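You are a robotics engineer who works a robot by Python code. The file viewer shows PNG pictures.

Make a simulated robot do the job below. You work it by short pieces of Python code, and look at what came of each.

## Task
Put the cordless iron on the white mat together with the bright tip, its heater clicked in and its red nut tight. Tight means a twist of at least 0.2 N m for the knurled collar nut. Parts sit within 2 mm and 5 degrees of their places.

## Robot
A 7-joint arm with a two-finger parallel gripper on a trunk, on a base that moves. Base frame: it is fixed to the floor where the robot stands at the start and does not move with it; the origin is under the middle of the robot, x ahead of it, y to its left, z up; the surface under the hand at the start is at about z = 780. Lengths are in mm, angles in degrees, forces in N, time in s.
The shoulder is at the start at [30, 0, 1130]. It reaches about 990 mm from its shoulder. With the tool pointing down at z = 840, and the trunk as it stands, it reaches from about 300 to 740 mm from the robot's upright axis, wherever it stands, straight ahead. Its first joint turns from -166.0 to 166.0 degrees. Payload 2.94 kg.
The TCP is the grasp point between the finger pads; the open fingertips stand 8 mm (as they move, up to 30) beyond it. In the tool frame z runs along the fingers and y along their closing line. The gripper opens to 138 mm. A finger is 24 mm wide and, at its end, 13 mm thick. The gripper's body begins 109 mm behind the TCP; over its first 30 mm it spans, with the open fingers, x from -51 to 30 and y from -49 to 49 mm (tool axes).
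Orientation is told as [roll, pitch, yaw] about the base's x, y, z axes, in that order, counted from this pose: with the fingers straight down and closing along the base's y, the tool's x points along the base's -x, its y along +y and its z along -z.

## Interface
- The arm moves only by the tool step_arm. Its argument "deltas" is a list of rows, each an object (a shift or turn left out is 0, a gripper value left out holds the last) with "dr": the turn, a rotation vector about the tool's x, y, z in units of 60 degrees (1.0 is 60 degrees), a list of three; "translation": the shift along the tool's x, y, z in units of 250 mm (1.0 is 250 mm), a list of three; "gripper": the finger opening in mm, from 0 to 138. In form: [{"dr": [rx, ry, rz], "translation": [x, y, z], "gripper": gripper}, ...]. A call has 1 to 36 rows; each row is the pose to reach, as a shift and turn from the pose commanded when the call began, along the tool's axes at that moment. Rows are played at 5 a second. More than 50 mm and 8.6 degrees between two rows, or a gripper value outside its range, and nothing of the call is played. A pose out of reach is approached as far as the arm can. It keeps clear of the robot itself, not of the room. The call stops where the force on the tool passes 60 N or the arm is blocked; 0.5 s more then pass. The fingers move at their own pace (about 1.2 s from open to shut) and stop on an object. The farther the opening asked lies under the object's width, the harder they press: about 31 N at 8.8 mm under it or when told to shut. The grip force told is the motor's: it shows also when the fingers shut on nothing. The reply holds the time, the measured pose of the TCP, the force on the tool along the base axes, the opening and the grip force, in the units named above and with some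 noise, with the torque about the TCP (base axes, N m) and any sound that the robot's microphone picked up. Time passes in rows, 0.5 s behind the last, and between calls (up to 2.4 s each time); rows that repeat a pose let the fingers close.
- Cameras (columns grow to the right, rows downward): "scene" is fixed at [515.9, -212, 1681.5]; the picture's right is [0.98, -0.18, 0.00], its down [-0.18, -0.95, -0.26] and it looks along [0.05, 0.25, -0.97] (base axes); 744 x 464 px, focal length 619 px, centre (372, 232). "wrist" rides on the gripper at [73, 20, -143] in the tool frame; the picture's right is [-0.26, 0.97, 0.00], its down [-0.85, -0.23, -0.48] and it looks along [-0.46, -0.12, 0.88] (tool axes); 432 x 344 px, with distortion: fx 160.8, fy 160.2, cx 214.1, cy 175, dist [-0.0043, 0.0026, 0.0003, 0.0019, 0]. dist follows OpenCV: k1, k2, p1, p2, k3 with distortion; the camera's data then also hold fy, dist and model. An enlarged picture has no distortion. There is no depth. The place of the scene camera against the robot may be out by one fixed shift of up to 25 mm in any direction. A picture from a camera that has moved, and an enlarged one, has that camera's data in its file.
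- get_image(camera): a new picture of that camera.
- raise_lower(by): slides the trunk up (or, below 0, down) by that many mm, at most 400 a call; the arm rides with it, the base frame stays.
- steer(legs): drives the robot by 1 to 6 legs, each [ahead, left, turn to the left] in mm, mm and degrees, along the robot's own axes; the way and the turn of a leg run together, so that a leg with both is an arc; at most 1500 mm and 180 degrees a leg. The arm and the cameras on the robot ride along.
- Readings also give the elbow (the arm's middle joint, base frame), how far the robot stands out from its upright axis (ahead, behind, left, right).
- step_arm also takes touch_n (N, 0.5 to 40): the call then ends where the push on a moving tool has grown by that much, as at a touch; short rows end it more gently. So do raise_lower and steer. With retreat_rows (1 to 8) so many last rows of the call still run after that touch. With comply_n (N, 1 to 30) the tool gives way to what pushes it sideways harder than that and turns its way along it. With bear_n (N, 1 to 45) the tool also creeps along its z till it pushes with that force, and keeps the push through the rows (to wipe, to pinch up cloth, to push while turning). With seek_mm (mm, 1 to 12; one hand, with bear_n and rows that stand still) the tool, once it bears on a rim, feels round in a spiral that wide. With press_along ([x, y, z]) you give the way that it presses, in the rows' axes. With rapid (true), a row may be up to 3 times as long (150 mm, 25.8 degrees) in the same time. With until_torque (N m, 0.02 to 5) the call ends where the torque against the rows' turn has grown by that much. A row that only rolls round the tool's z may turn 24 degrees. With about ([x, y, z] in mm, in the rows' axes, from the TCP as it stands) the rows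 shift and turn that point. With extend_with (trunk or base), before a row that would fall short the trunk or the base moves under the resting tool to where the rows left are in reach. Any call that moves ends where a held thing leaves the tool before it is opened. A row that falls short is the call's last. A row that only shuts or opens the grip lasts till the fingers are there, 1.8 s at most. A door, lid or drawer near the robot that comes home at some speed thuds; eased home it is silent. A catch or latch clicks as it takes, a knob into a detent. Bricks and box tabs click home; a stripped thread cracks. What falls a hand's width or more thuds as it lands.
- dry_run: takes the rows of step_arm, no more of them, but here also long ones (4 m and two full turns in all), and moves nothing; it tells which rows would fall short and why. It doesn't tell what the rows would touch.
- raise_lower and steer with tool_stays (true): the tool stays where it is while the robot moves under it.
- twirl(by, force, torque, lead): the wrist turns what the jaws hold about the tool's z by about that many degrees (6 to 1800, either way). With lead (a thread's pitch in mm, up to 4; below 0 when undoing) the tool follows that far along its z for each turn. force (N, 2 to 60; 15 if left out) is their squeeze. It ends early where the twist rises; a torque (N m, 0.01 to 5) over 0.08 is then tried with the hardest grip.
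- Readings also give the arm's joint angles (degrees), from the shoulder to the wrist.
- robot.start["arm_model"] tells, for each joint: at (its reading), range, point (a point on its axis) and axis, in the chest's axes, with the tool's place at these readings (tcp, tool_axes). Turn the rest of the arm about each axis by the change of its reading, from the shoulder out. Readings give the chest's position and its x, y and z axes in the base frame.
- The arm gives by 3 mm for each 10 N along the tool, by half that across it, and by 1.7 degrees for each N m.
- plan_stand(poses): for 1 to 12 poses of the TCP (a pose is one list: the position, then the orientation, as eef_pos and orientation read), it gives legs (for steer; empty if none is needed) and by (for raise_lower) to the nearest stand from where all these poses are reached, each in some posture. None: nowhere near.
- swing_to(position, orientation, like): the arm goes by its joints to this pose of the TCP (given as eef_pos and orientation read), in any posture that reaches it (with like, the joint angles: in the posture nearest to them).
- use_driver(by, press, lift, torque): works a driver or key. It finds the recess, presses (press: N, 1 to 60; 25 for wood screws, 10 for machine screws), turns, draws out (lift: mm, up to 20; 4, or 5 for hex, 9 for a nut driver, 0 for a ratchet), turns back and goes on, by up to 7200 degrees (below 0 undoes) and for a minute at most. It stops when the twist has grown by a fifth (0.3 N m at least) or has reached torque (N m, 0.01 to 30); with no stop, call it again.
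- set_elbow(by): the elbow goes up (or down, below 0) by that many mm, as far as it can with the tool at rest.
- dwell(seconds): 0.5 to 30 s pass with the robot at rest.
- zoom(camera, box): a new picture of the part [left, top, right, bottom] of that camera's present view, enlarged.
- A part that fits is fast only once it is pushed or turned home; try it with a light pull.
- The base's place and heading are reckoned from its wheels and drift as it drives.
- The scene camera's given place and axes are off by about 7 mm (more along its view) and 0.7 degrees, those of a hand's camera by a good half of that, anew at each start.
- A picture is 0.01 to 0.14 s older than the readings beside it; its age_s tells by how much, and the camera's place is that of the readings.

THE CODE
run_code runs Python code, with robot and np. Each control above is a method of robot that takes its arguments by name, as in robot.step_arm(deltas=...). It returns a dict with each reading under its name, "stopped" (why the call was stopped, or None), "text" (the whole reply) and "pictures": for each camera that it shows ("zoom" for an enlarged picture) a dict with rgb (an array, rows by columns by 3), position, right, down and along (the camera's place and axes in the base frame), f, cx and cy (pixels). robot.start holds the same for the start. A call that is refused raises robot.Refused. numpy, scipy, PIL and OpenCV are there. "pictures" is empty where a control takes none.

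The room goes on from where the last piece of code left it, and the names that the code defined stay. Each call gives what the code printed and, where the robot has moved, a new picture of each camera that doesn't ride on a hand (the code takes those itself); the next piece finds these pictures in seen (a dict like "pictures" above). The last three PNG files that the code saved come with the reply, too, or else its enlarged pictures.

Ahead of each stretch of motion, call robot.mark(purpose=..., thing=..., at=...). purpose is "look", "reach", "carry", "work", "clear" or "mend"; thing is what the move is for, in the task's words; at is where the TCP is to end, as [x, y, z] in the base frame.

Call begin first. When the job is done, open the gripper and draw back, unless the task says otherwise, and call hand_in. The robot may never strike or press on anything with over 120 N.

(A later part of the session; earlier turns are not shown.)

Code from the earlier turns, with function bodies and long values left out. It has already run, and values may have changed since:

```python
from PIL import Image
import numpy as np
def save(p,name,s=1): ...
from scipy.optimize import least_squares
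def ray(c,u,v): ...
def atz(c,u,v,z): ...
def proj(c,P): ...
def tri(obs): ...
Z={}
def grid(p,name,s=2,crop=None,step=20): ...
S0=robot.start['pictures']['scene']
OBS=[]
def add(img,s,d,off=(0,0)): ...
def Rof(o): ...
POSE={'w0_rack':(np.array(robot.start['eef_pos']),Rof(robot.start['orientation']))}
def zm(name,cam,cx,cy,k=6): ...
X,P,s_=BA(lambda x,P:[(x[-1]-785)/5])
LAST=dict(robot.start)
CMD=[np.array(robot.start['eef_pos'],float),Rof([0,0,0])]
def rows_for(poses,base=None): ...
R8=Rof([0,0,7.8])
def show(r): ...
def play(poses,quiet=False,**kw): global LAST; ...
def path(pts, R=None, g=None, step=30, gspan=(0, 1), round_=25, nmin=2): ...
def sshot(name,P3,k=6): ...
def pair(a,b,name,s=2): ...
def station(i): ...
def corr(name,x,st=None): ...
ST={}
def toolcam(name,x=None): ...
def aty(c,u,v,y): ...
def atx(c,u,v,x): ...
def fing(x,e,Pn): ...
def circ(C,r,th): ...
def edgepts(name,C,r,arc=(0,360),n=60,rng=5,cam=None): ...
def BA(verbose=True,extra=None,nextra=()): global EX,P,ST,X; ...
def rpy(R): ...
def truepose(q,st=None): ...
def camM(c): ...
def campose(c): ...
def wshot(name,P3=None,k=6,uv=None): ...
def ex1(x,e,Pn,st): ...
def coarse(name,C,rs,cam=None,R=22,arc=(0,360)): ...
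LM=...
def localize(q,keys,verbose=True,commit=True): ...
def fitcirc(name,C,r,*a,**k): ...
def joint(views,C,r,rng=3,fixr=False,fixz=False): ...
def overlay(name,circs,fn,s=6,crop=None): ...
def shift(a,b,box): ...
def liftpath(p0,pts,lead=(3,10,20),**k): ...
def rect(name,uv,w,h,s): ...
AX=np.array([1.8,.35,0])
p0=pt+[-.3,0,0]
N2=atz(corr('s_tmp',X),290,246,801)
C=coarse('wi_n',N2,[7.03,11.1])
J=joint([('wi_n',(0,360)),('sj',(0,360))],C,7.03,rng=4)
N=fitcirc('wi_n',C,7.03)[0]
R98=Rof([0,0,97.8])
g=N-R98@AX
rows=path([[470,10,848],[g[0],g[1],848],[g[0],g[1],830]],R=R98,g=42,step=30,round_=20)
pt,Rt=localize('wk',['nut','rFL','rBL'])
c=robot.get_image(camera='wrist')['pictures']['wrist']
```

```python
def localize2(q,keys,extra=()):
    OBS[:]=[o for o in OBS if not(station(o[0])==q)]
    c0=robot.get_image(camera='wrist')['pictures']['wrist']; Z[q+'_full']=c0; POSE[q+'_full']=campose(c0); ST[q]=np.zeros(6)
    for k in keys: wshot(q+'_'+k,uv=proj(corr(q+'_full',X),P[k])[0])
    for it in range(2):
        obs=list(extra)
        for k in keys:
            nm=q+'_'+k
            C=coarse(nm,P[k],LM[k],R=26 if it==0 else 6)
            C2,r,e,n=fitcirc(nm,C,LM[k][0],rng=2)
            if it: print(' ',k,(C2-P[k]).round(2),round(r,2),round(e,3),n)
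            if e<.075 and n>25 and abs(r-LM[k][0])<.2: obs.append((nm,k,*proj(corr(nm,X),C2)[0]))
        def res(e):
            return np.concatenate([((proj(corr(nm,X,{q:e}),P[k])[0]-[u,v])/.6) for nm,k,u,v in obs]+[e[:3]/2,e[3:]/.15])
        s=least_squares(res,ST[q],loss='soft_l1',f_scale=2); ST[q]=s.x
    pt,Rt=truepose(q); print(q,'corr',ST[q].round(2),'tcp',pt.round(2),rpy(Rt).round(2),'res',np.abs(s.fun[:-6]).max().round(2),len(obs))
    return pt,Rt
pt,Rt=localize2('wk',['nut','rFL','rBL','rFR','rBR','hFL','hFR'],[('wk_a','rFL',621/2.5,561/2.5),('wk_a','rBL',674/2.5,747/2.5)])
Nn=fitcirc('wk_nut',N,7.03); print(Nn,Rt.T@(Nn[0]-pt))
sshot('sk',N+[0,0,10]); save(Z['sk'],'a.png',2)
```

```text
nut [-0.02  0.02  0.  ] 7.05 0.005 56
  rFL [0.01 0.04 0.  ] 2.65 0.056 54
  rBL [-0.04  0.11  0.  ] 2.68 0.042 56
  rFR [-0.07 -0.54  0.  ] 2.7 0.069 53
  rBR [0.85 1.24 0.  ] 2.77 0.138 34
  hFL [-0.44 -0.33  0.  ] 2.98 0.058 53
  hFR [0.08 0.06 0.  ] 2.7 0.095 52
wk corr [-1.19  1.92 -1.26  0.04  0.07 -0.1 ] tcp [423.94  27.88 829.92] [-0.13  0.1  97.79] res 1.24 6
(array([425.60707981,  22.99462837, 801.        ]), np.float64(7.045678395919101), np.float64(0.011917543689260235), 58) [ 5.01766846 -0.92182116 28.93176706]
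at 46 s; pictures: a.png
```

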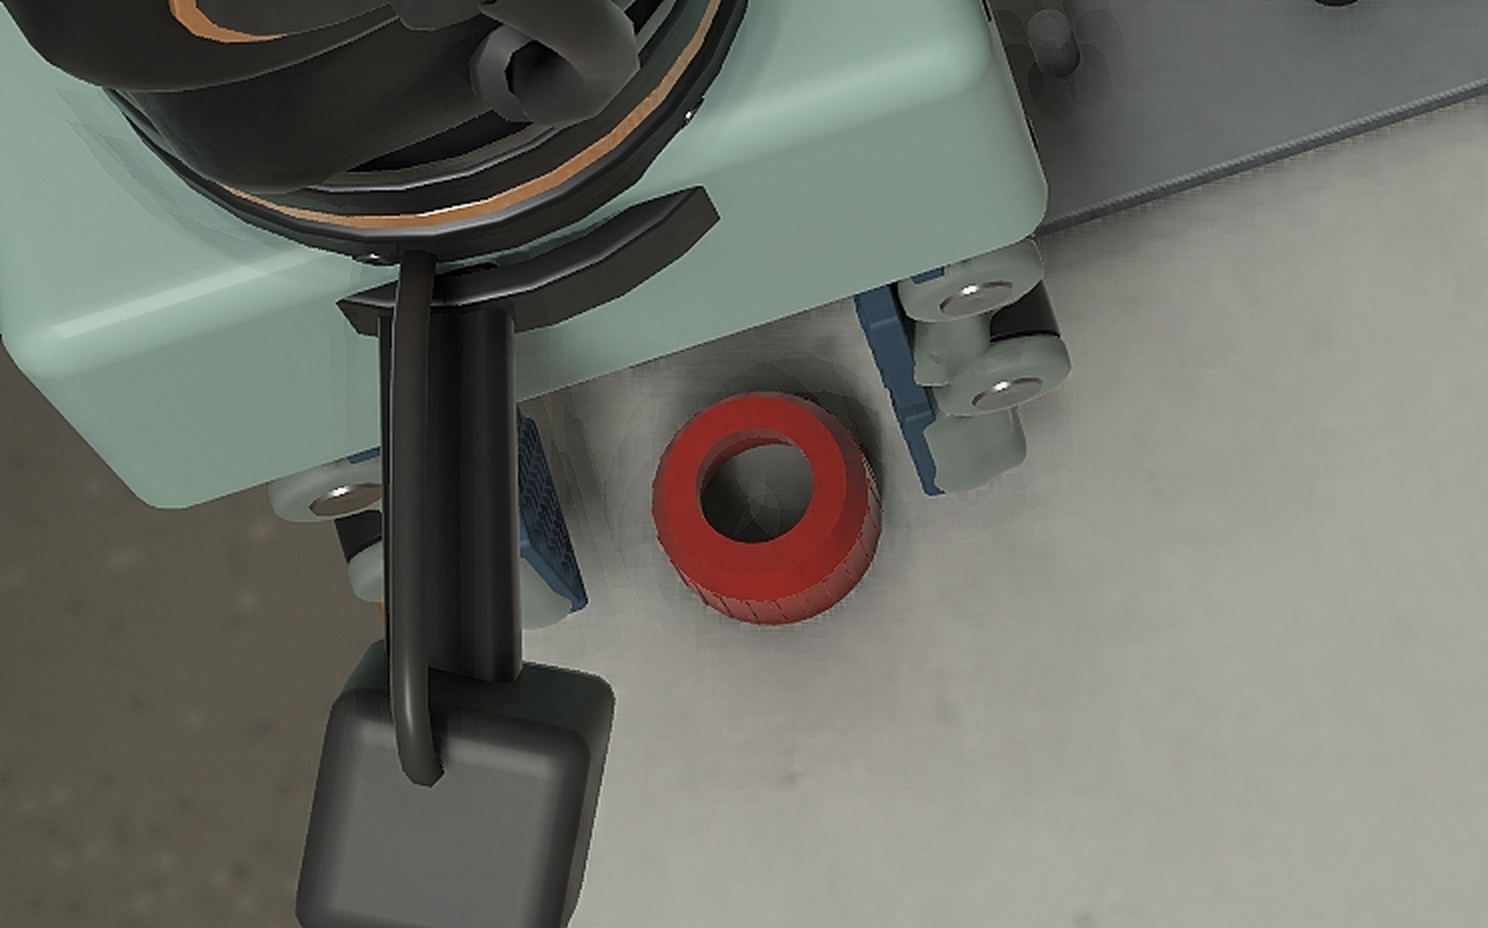

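```python
for uw,us in(((318,398),(928,494)),((684,305),(587,604))):
    Q,e=tri([(corr('wk_a',X),uw[0]/2.5,uw[1]/2.5),(corr('sk',X),us[0]/2,us[1]/2)]); print(Q.round(1),(Rt.T@(Q-pt)).round(2),np.round(e,2))
CMD[0]=pt.copy(); g=N-R98@AX; g[2]=811.5
r=play([(np.r_[pt[:2]*.4+g[:2]*.6,826],R98,40),(np.r_[g[:2],821],R98,38),(np.r_[g[:2],816.5],R98,36),(np.r_[g[:2],813.5],R98,34),(g,R98,33)],touch_n=4)
wshot('wl_a',uv=(213,164),k=5); save(Z['wl_a'],'a.png',2.5)
pt,Rt=localize2('wl',['nut','rFL','rBL','rFR','hFR']); print(Rt.T@(N-pt))
sshot('sl',N+[0,0,10]); save(Z['sl'],'b.png',2)
```

```text
[446.   16.8 805.4] [ 13.9  -20.3   24.63] [0.07 0.07]
[404.6  10.4 808.3] [14.7  21.63 21.63] [0.03 0.03]
{'stopped': None, 't': 47.8, 'eef_pos': [427.6, 23.5, 812.4], 'orientation': [-0.1, 0.0, 97.6], 'ft_force': [-1.1, 0.6, 0.5], 'ft_torque': [0.04, 0.0, -0.01], 'gripper_width': 32.9, 'finger_force': 0.1}
joint angles: [10.0, 37.5, 15.3, 122.9, -24.7, 22.5, -72.7] | joints allow a turn about the tool's z of: [330.0, -140.0]
  nut [0.03 0.   0.  ] 7.05 0.002 58
  rFL [0.01 0.04 0.  ] 2.66 0.003 47
  rBL [-0.07 -0.04  0.  ] 2.77 0.055 57
  rFR [ 0.01 -0.01  0.  ] 2.71 0.067 51
  hFR [0.76 0.72 0.  ] 2.73 0.088 50
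wl corr [-2.13  3.68 -0.99  0.02 -0.   -0.01] tcp [425.21  25.41 811.29] [-0.16 -0.04 97.75] res 0.49 4
[ 2.51024031 -0.00655284 10.28721941]
at 48 s; pictures: scene, a.png, b.png
```

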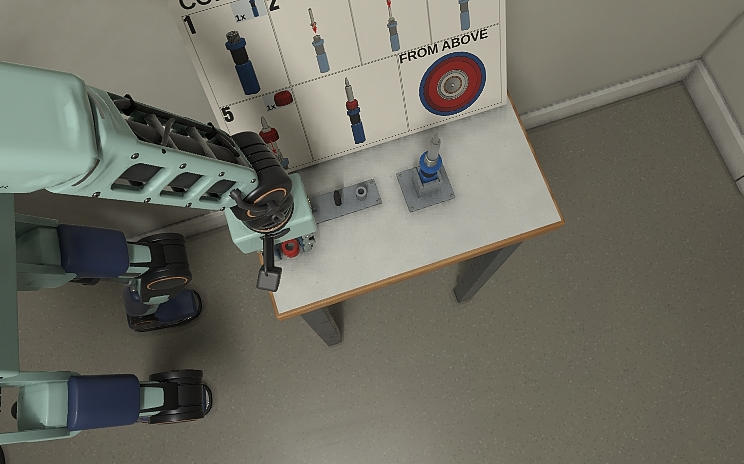

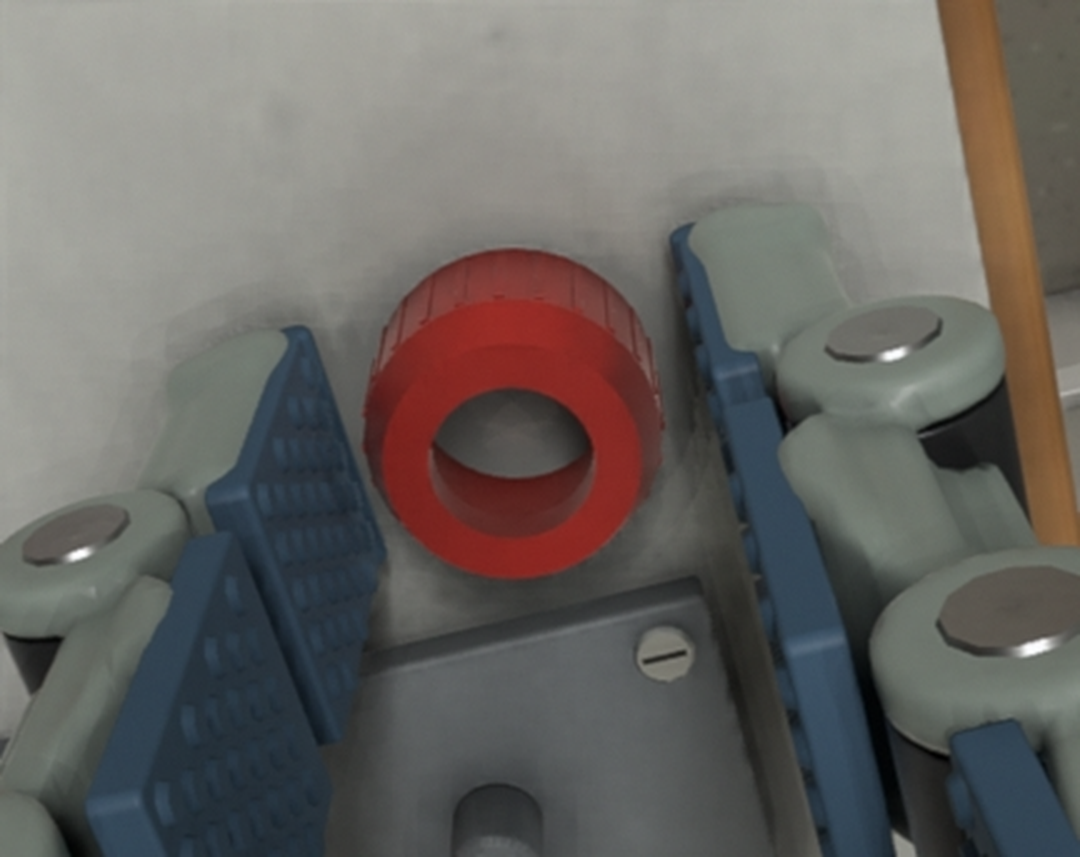

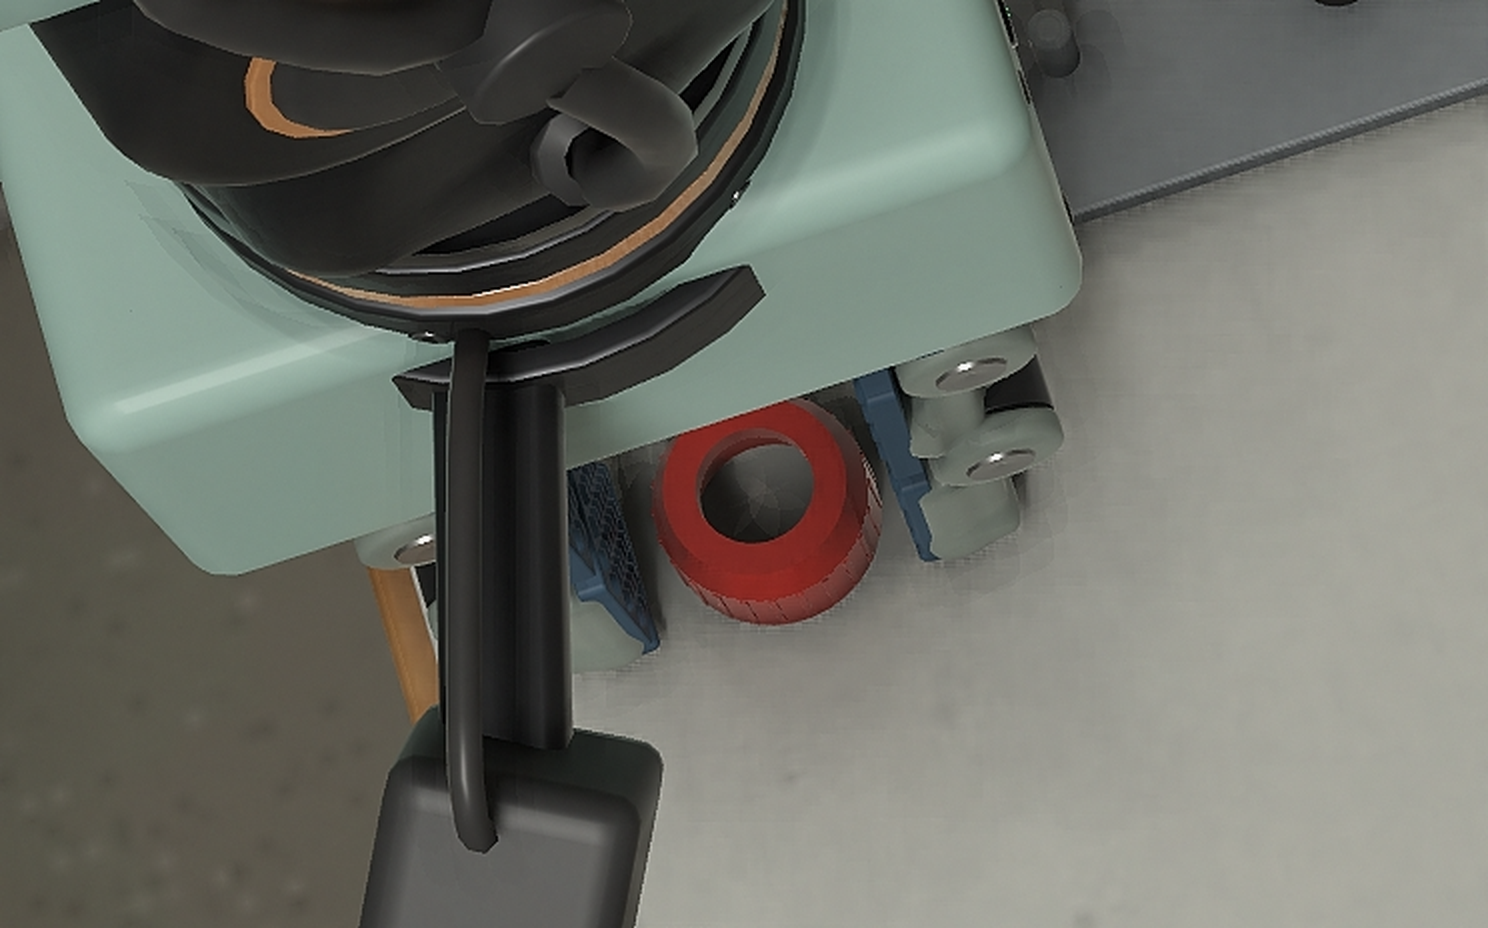

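```python
CMD[0]=pt.copy(); p1=pt+R98@np.array([.5,-.3,1.8])
r=play([(p1,R98,30),(p1,R98,0)])
wshot('wm_a',uv=(213,164),k=5); save(Z['wm_a'],'a.png',2.5)
pt,Rt=localize2('wm',['nut','rFL','rBL','rFR']); Nn=fitcirc('wm_nut',N,7.03); NT=Rt.T@(Nn[0]-pt); print(NT,Nn)
```

```text
{'stopped': None, 't': 48.5, 'eef_pos': [427.5, 21.4, 811.3], 'orientation': [-0.1, 0.0, 97.9], 'ft_force': [0.4, 0.8, 0.7], 'ft_torque': [0.0, 0.02, -0.01], 'gripper_width': 26.2, 'finger_force': 30.7}
joint angles: [10.1, 37.7, 15.1, 122.8, -24.8, 22.2, -72.7] | joints allow a turn about the tool's z of: [330.0, -140.0]
  nut [-0.31 -0.17  0.  ] 7.05 0.004 58
  rFL [0.35 0.15 0.  ] 2.7 0.035 42
  rBL [0.03 0.05 0.  ] 2.72 0.054 54
  rFR [ 1.34 -0.38  0.  ] 2.71 0.101 46
wm corr [-1.16  3.6   0.02 -0.13  0.05  0.46] tcp [425.67  24.66 809.74] [ 0.02  0.2  98.29] res 2.84 3
[1.789819   0.66920524 8.74461618] (array([425.27226415,  22.76182325, 801.        ]), np.float64(7.054530248955212), np.float64(0.0026537354249756007), 59)
at 49 s; pictures: scene, a.png
```

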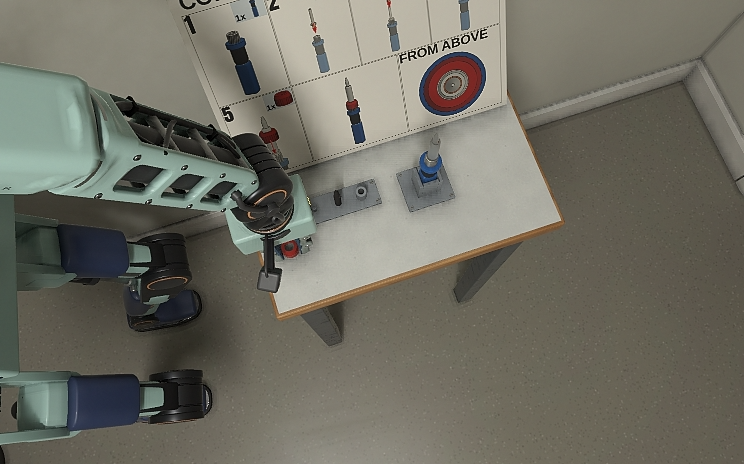

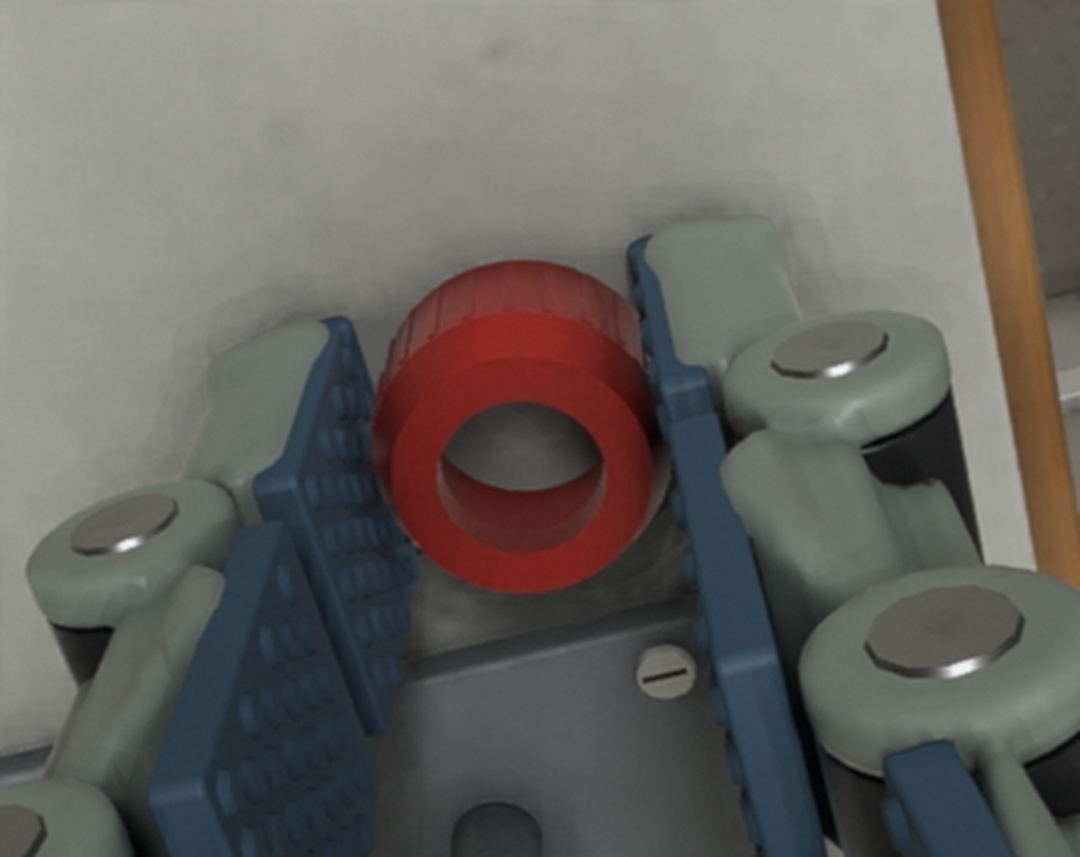

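```python
print('sleeve top (scene)',fitcirc('si',[637.6,81.3,949.5],5.6,(170,380),rng=4))
print('collar (scene)',fitcirc('si',[637.6,81.3,882.6],15,(130,400),rng=4),fitcirc('sg',[637.6,81.3,882.6],15,(130,400),rng=4))
NT=np.array([1.85,.6,8.7]); pt=np.array([425.7,24.7,809.7]); CMD[0]=pt.copy(); p0=pt.copy()
g=np.array([637.8,81.4,0])-R98@NT; 
def liftpath(p0,pts,lead=(3,10,20),**k):
    rows=[(p0+[0,0,d],CMD[1],None) for d in lead]
    keep=CMD[0].copy(); CMD[0]=rows[-1][0]; rest=path(pts,**k)[1:]; CMD[0]=keep
    return rows+rest
rows=liftpath(p0,[p0+[0,0,85],[565,62,1022],[g[0],g[1],1022],[g[0],g[1],1004]],step=38,round_=40)
print(len(rows),robot.dry_run(deltas=rows_for(rows))['text']); print(np.array([q[0] for q in rows]).round(1)[-7:])
robot.mark(purpose='carry',thing='red nut',at=[g[0],g[1],925])
r=play(rows)
wshot('wn_a',uv=(213,160),k=6); save(Z['wn_a'],'a.png',3)
P['nut_held']=P['nut']
pt,Rt=localize2('wn',['rFR','rBR','hFL','hFR','rFL'])
sshot('sn',[637.5,81.4,960]); save(Z['sn'],'b.png',2)
```

```text
sleeve top (scene) (array([638.36135565,  81.53609807, 949.5       ]), np.float64(5.595507278073219), np.float64(0.0055827397732808315), 42)
collar (scene) (array([637.69567364,  81.47533775, 882.6       ]), np.float64(15.05233769997943), np.float64(0.04759414639644177), 59) (array([637.66676515,  81.50358048, 882.6       ]), np.float64(15.05436687691106), np.float64(0.050067672688602016), 57)
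16 every row is in reach
[[ 530.1   52.7  990.1]
 [ 556.9   59.9 1010.6]
 [ 585.5   68.  1020.6]
 [ 611.4   75.5 1021.8]
 [ 631.5   81.4 1019. ]
 [ 638.1   83.3 1008.9]
 [ 638.1   83.3 1004. ]]
{'stopped': None, 't': 52.2, 'eef_pos': [639.6, 79.5, 1004.8], 'orientation': [0.0, 0.0, 97.8], 'ft_force': [-0.4, 0.4, 0.9], 'ft_torque': [0.01, 0.0, 0.01], 'gripper_width': 26.2, 'finger_force': 30.7}
joint angles: [5.5, 45.9, 24.0, 66.2, -18.0, 71.3, -80.2] | joints allow a turn about the tool's z of: [280.0, -100.0]
  rFR [ 1.99 -1.76  0.  ] 2.79 0.094 54
  rBR [1.09 0.34 0.  ] 2.38 0.209 49
  hFL [ 1.   -0.21  0.  ] 1.93 0.117 50
  hFR [1.74 1.35 0.  ] 3.12 0.122 27
  rFL [ 2.27 -1.16  0.  ] 2.91 0.09 50
Traceback (most recent call last):
  File "code50", line 16, in <module>
    pt,Rt=localize2('wn',['rFR','rBR','hFL','hFR','rFL'])
          ~~~~~~~~~^^^^^^^^^^^^^^^^^^^^^^^^^^^^^^^^^^^^^^
  File "code47", line 17, in localize2
    pt,Rt=truepose(q); print(q,'corr',ST[q].round(2),'tcp',pt.round(2),rpy(Rt).round(2),'res',np.abs(s.fun[:-6]).max().round(2),len(obs))
                                                                                              ~~~~~~~~~~~~~~~~~~~~~~^^
ValueError: zero-size array to reduction operation maximum which has no identity
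at 52 s; pictures: scene, a.png
```

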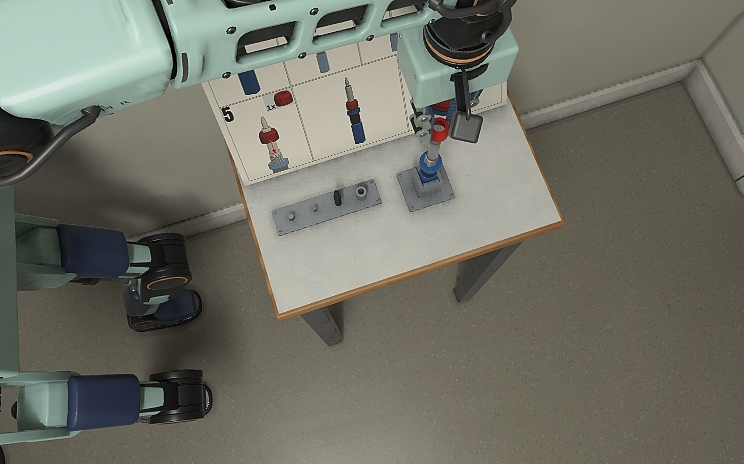

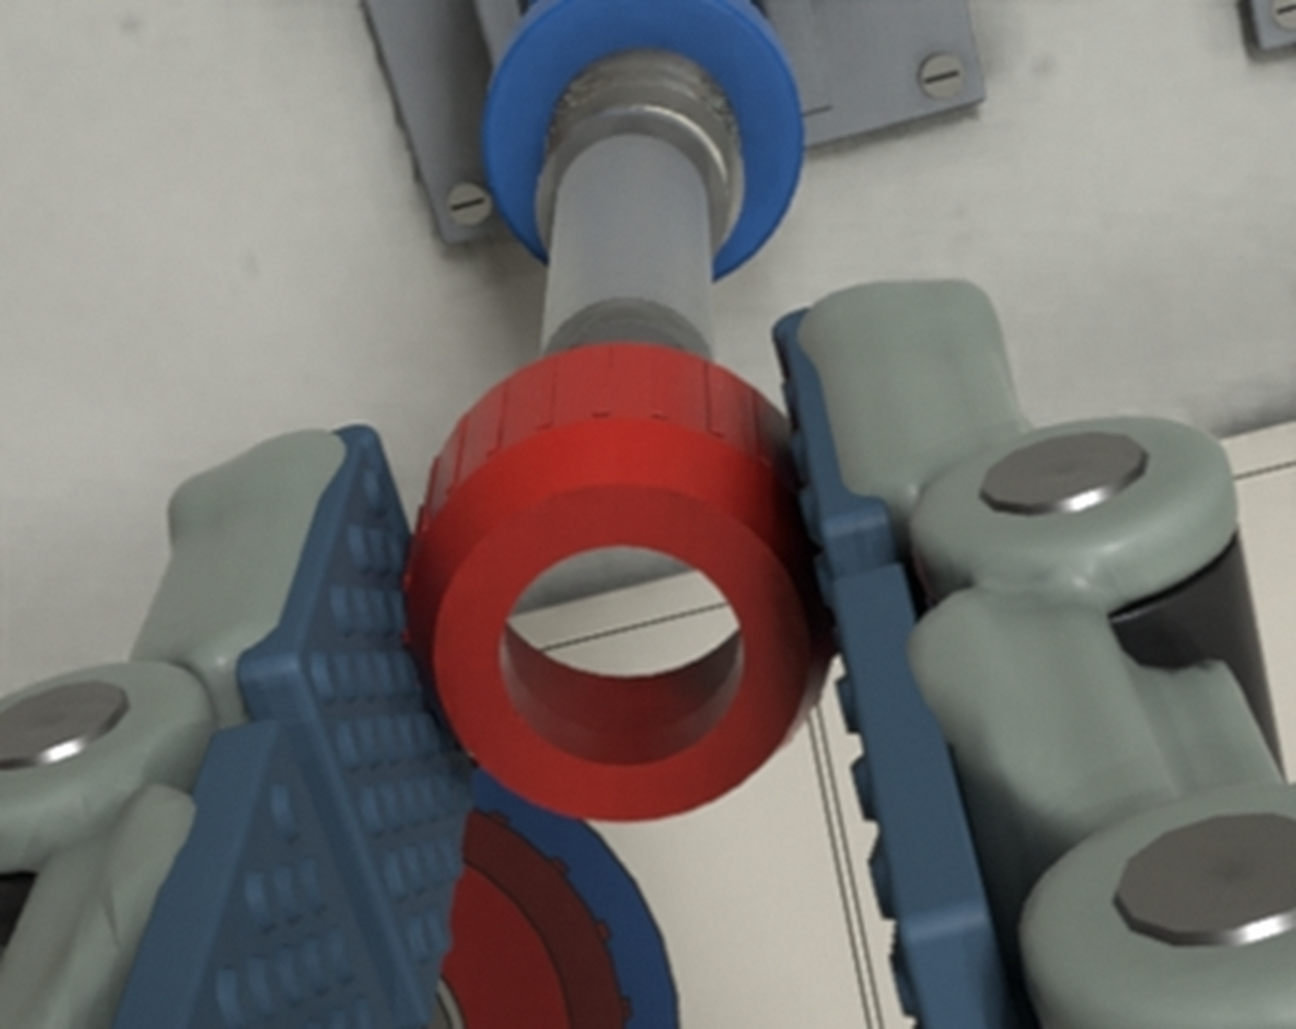

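```python
im=np.hstack([Z['wn_'+k]['rgb'] for k in('rFR','hFL','rFL')]); Image.fromarray(im).resize((im.shape[1]*3//2,im.shape[0]*3//2),Image.LANCZOS).save('a.png')
sshot('sn',[637.5,81.4,960]); save(Z['sn'],'b.png',2)
ST['wn']=np.zeros(6)
for k in('rFR','hFL','rFL'): print(k,proj(corr('wn_'+k,X),P[k])*1.5)
```

```text
rFR [[324.60504627 257.40577588]]
hFL [[324.52717859 258.1546355 ]]
rFL [[327.08330096 257.31014848]]
at 52 s; pictures: a.png, b.png
```

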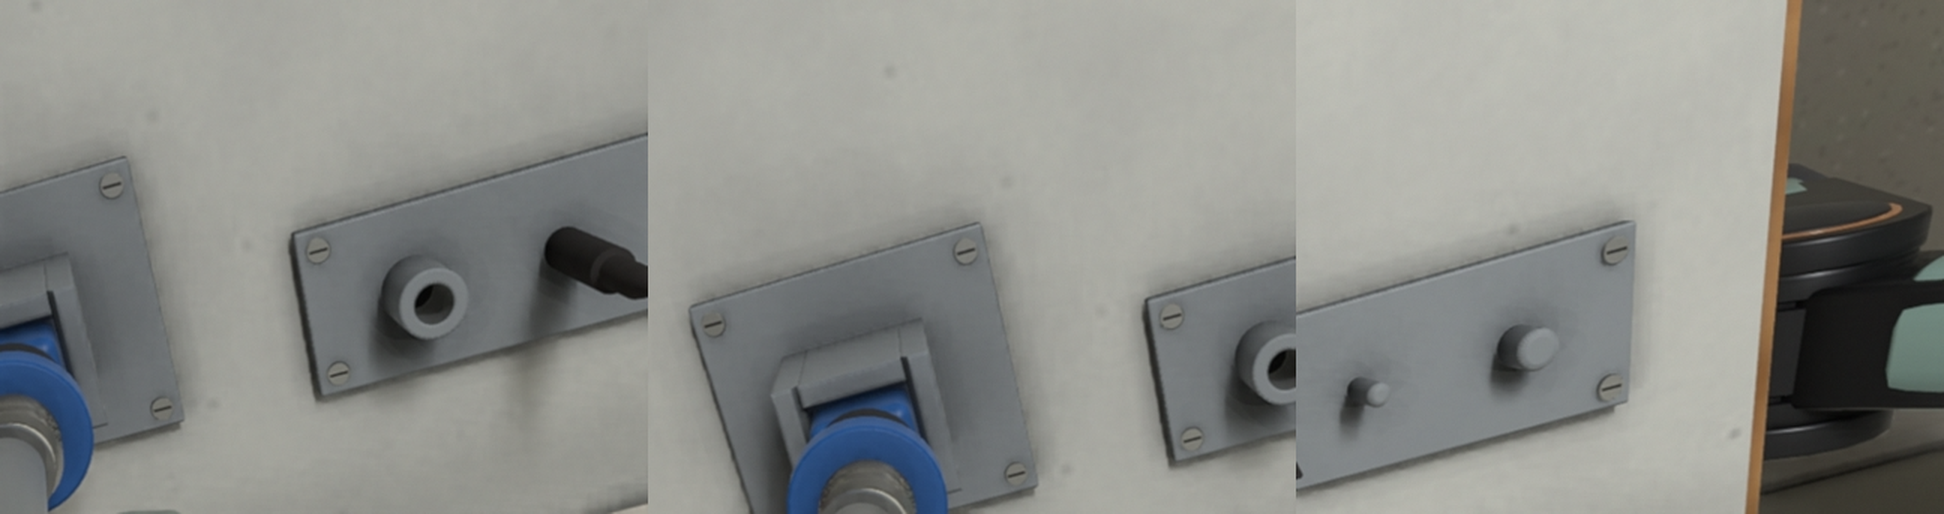

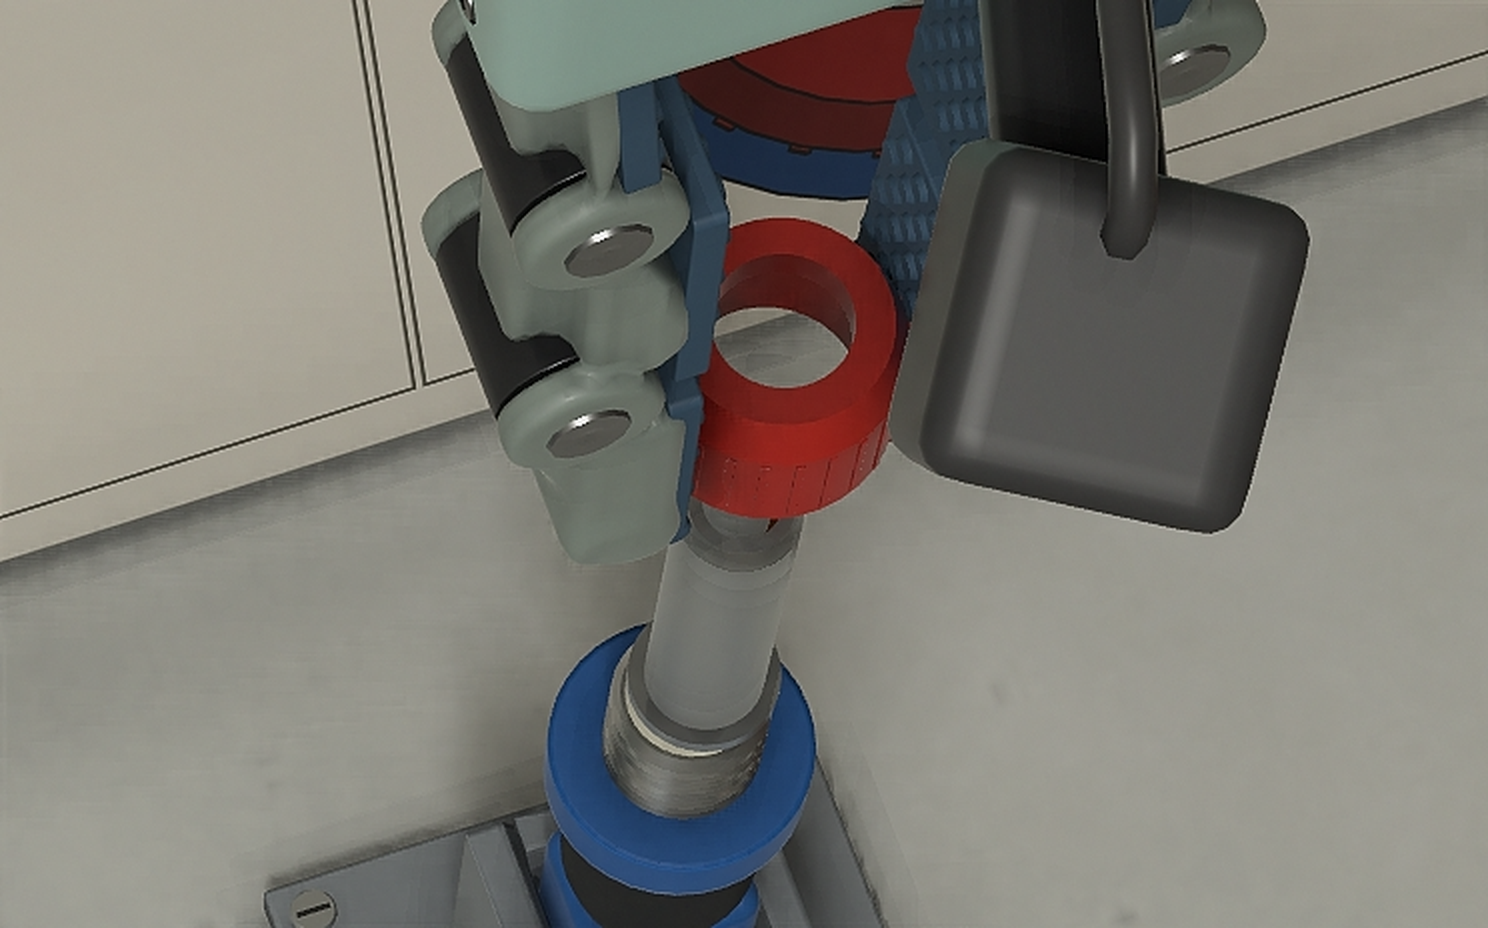

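```python
def solve(q,obs):
    def res(e): return np.concatenate([((proj(corr(nm,X,{q:e}),P[k])[0]-[u,v])/.6) for nm,k,u,v in obs]+[e[:3]/2.5,e[3:]/.15])
    s=least_squares(res,np.zeros(6)); ST[q]=s.x; pt,Rt=truepose(q); print(q,ST[q].round(2),pt.round(2),rpy(Rt).round(2),np.abs(s.fun[:-6]).max().round(2)); return pt,Rt
obs=[('wn_rFR',k,u/1.5,v/1.5) for k,u,v in(('rFR',317.5,250.5),('rBR',338.5,373),('hFL',112,185.5),('hBL',162,408))]
obs+=[('wn_hFL',k,(u-648)/1.5,v/1.5) for k,u,v in(('hFL',966,251),('hFR',714,324.5))]+[('wn_rFL',k,(u-1296)/1.5,v/1.5) for k,u,v in(('rFL',1616,250),('rBL',1610,387))]
obs+=[('wn_a','hBR',467/3,204/3),('wn_a','hBL',940/3,76/3)]
pt,Rt=solve('wn',obs)
Nw=fitcirc('wn_a',pt+Rt@NT,7.03,rng=4); print('nut wrist',Nw,Rt.T@(Nw[0]-pt))
print('nut scene',fitcirc('sn',Nw[0],7.03,(200,480),rng=5))
print('collar',fitcirc('wn_a',[637.7,81.5,882.6],15,(140,400),rng=4))
print('sleeve cham',fitcirc('wn_a',[638.3,81.5,947],6.6,(220,340),rng=5))
print('sleeve foot',fitcirc('wn_a',[638,81.5,904],6.6,(200,350),rng=4))
```

```text
wn [-1.28  1.42  0.71  0.03  0.04 -0.03] [ 638.5    81.64 1005.51] [-0.01  0.06 97.75] 1.11
nut wrist (array([638.09327054,  79.71556004, 996.80815491]), np.float64(7.095833481937242), np.float64(0.0018179878418580486), 56) [1.83890714 0.65799176 8.69998089]
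nut scene (array([637.64077183,  80.08375133, 996.80815491]), np.float64(7.089598759189554), np.float64(0.0016352792600882182), 60)
collar (array([637.63262398,  81.21933264, 882.6       ]), np.float64(15.053069784749553), np.float64(0.053981205961989076), 43)
sleeve cham (array([638.48293166,  81.02117675, 947.        ]), np.float64(6.451385904167725), np.float64(0.003454851916112389), 60)
sleeve foot (array([638.52481144,  81.10808386, 904.        ]), np.float64(6.60681477318619), np.float64(1.509903313490213e-14), 60)
at 52 s; pictures: none, as the robot has not moved
```

```python
CMD[0]=pt.copy(); p0=pt+[.25,1.5,0]
robot.mark(purpose='work',thing='red nut',at=[638.7,83.1,923])
r=play([(p0-[0,0,d],R98,None) for d in(4,9,14,19,24,29,34,38,42,46,51,56,61,66,70,74,77,79.5,81.5,83.5,85.5,87)],touch_n=3)
wshot('wo_a',uv=(213,160),k=6); save(Z['wo_a'],'a.png',3)
wshot('wo_b',P['hFL']*.5+P['rFR']*.5,k=4); save(Z['wo_b'],'c.png',2)
sshot('so',[637.5,81.4,920]); save(Z['so'],'b.png',2)
print(POSE['wo_a'][0])
```

```text
{'stopped': "stopped in row 21: the force on the tool changed by as much as was asked; the commanded pose now lies on the row's line, as far along as the tool got", 't': 56.9, 'eef_pos': [639.1, 80.6, 923.4], 'orientation': [0.0, 0.0, 97.8], 'ft_force': [-0.2, -0.9, 0.9], 'ft_torque': [-0.04, -0.02, 0.01], 'gripper_width': 26.2, 'finger_force': 31.1}
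joint angles: [5.0, 50.9, 22.4, 71.1, -19.6, 61.6, -78.8] | joints allow a turn about the tool's z of: [290.0, -110.0] | stopped in row 21: the force on the tool changed by as much as was asked; the commanded pose now lies on the row's line, as far along as the tool got
[638.4400531   82.47163162 923.67394718]
at 57 s; pictures: scene, a.png, c.png, b.png
```

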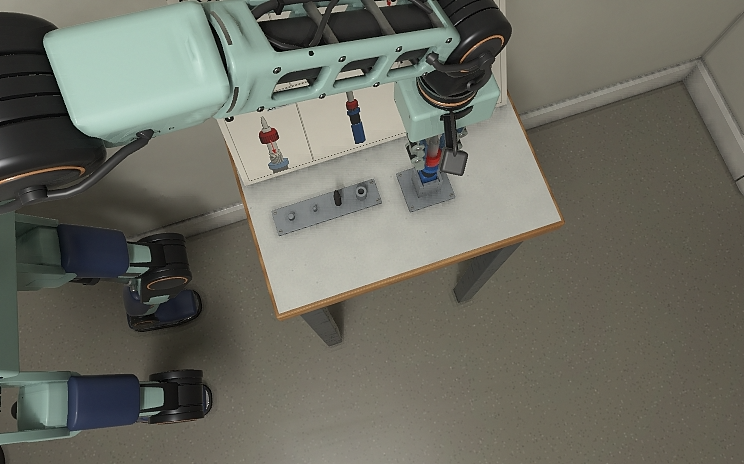

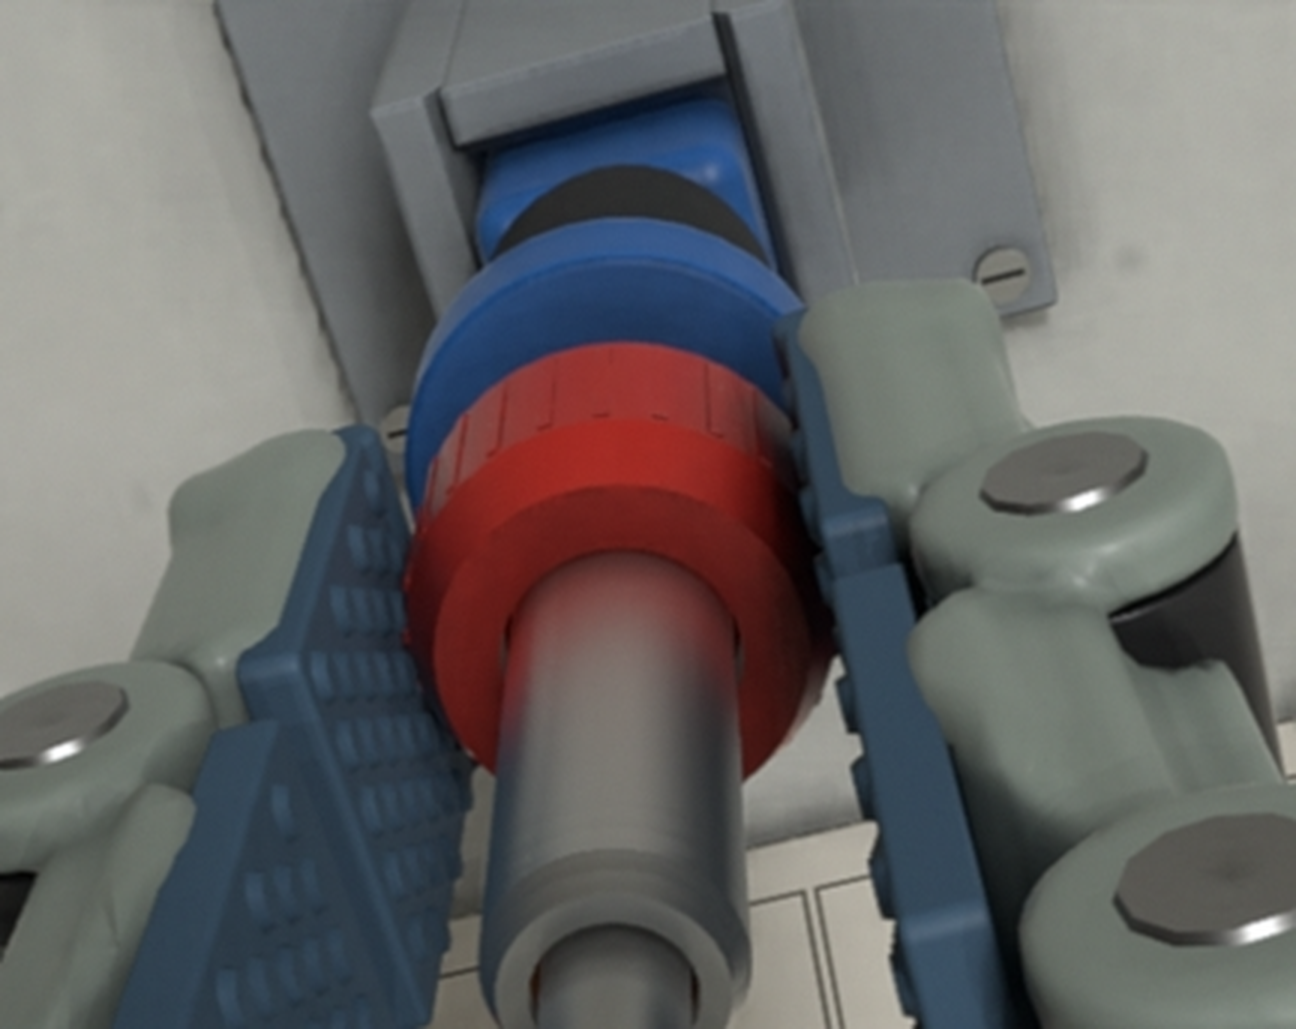

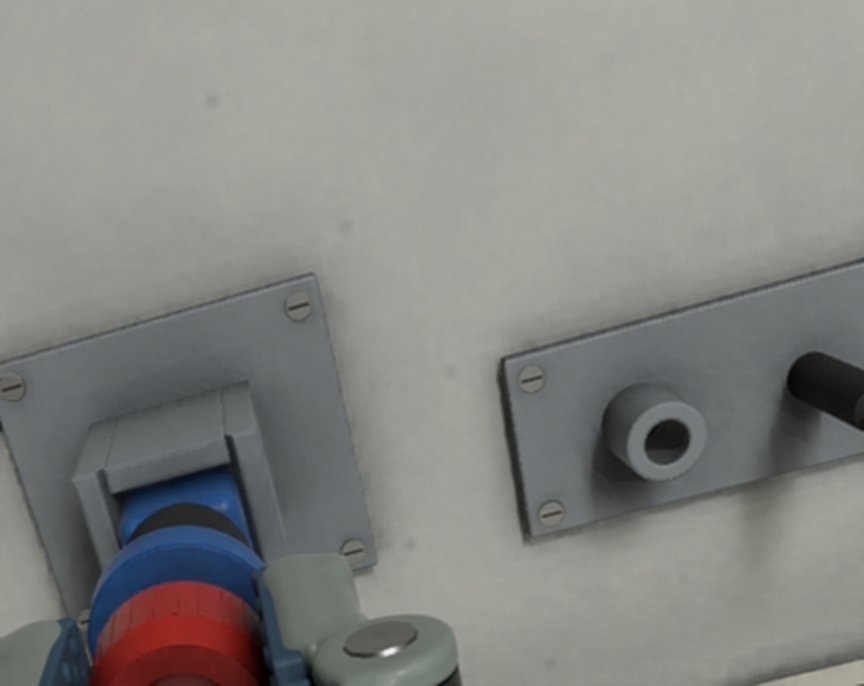

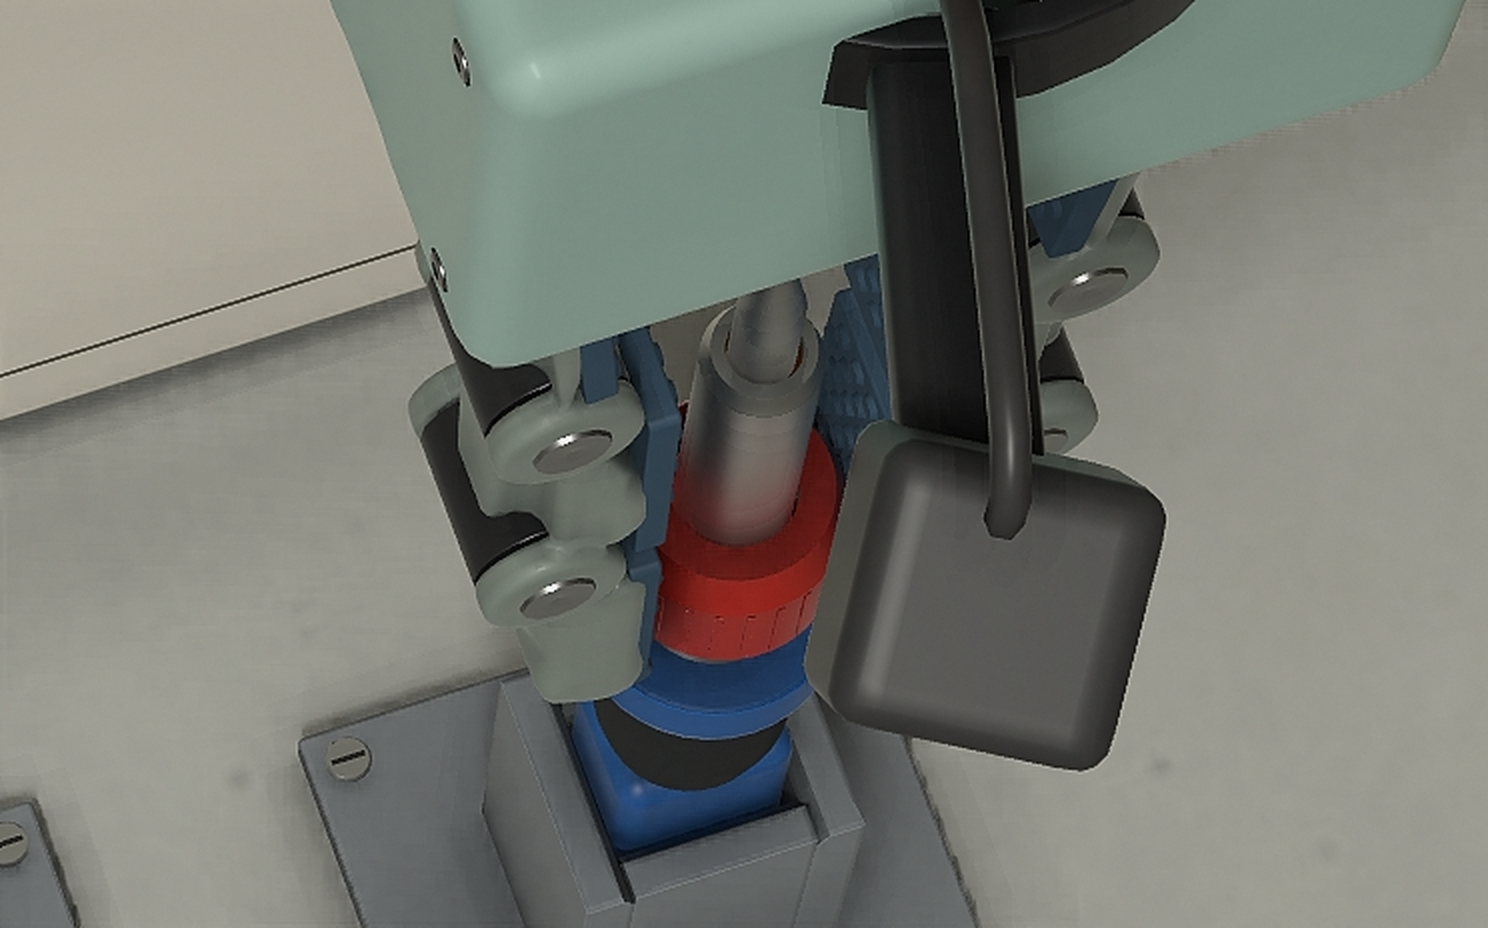

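```python
obs=[('wo_b',k,u/2,v/2) for k,u,v in(('rFR',531.5,379),('rBR',551.5,513.5),('hFL',298.5,306),('hBL',353,551),('hFR',11,387))]+[('wo_a','hBL',1003/3,275/3)]
pt,Rt=solve('wo',obs); print('nut top',pt+Rt@NT)
print(fitcirc('so',pt+Rt@NT,11.05,(230,370),rng=4), fitcirc('so',[637.7,81.4,882.6],15,(210,290),rng=3,fixr=True))
r=robot.twirl(by=540,force=15,torque=0.3,lead=1.5); LAST=r; print(r['text'])
wshot('wp_a',uv=(213,160),k=6); save(Z['wp_a'],'a.png',3)
sshot('sp',[637.5,81.4,920]); save(Z['sp'],'b.png',2)
```

```text
wo [-0.9   0.55 -0.95  0.01  0.03 -0.08] [637.54  83.02 922.73] [-0.05  0.02 97.77] 0.56
nut top [637.19999562  81.1031304  914.02554746]
(array([636.99459615,  81.49040002, 914.02554746]), np.float64(11.03141870686237), np.float64(0.0014286202660453995), 49) (array([637.50052543,  82.1026545 , 882.6       ]), 15, np.float64(0.013605634489691099), 27)
t: 83.7
eef_pos: [640.1, 81.2, 919.6]
orientation: [0.6, 0.4, -82.7]
ft_force: [-0.4, 0.8, 0.4]
mean force: [0.04, -0.23, -0.31]
ft_torque: [-0.02, 0.0, 0.01]
gripper_width: 40.0
finger_force: 0.0
joint angles: [-16.7, 49.8, -16.1, 71.9, 14.6, 59.6, 81.4]
elbow: [318.1, 74.9, 1336.8]
trunk travel left (down, up): [-350.0, 104.0]
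robot x, y, heading: [2.8, -1.2, 0.2]
stands out: [689.0, 283.0, 283.0, 283.0]
chest position: [-0.8, 1.1, 1130.1]
chest axes: [[1.0, 0.0, 0.0], [0.0, 1.0, 0.0], [0.0, 0.0, 1.0]]
fingers rolled: 540.0
strokes: 4
at 84 s; pictures: scene, a.png, b.png
```

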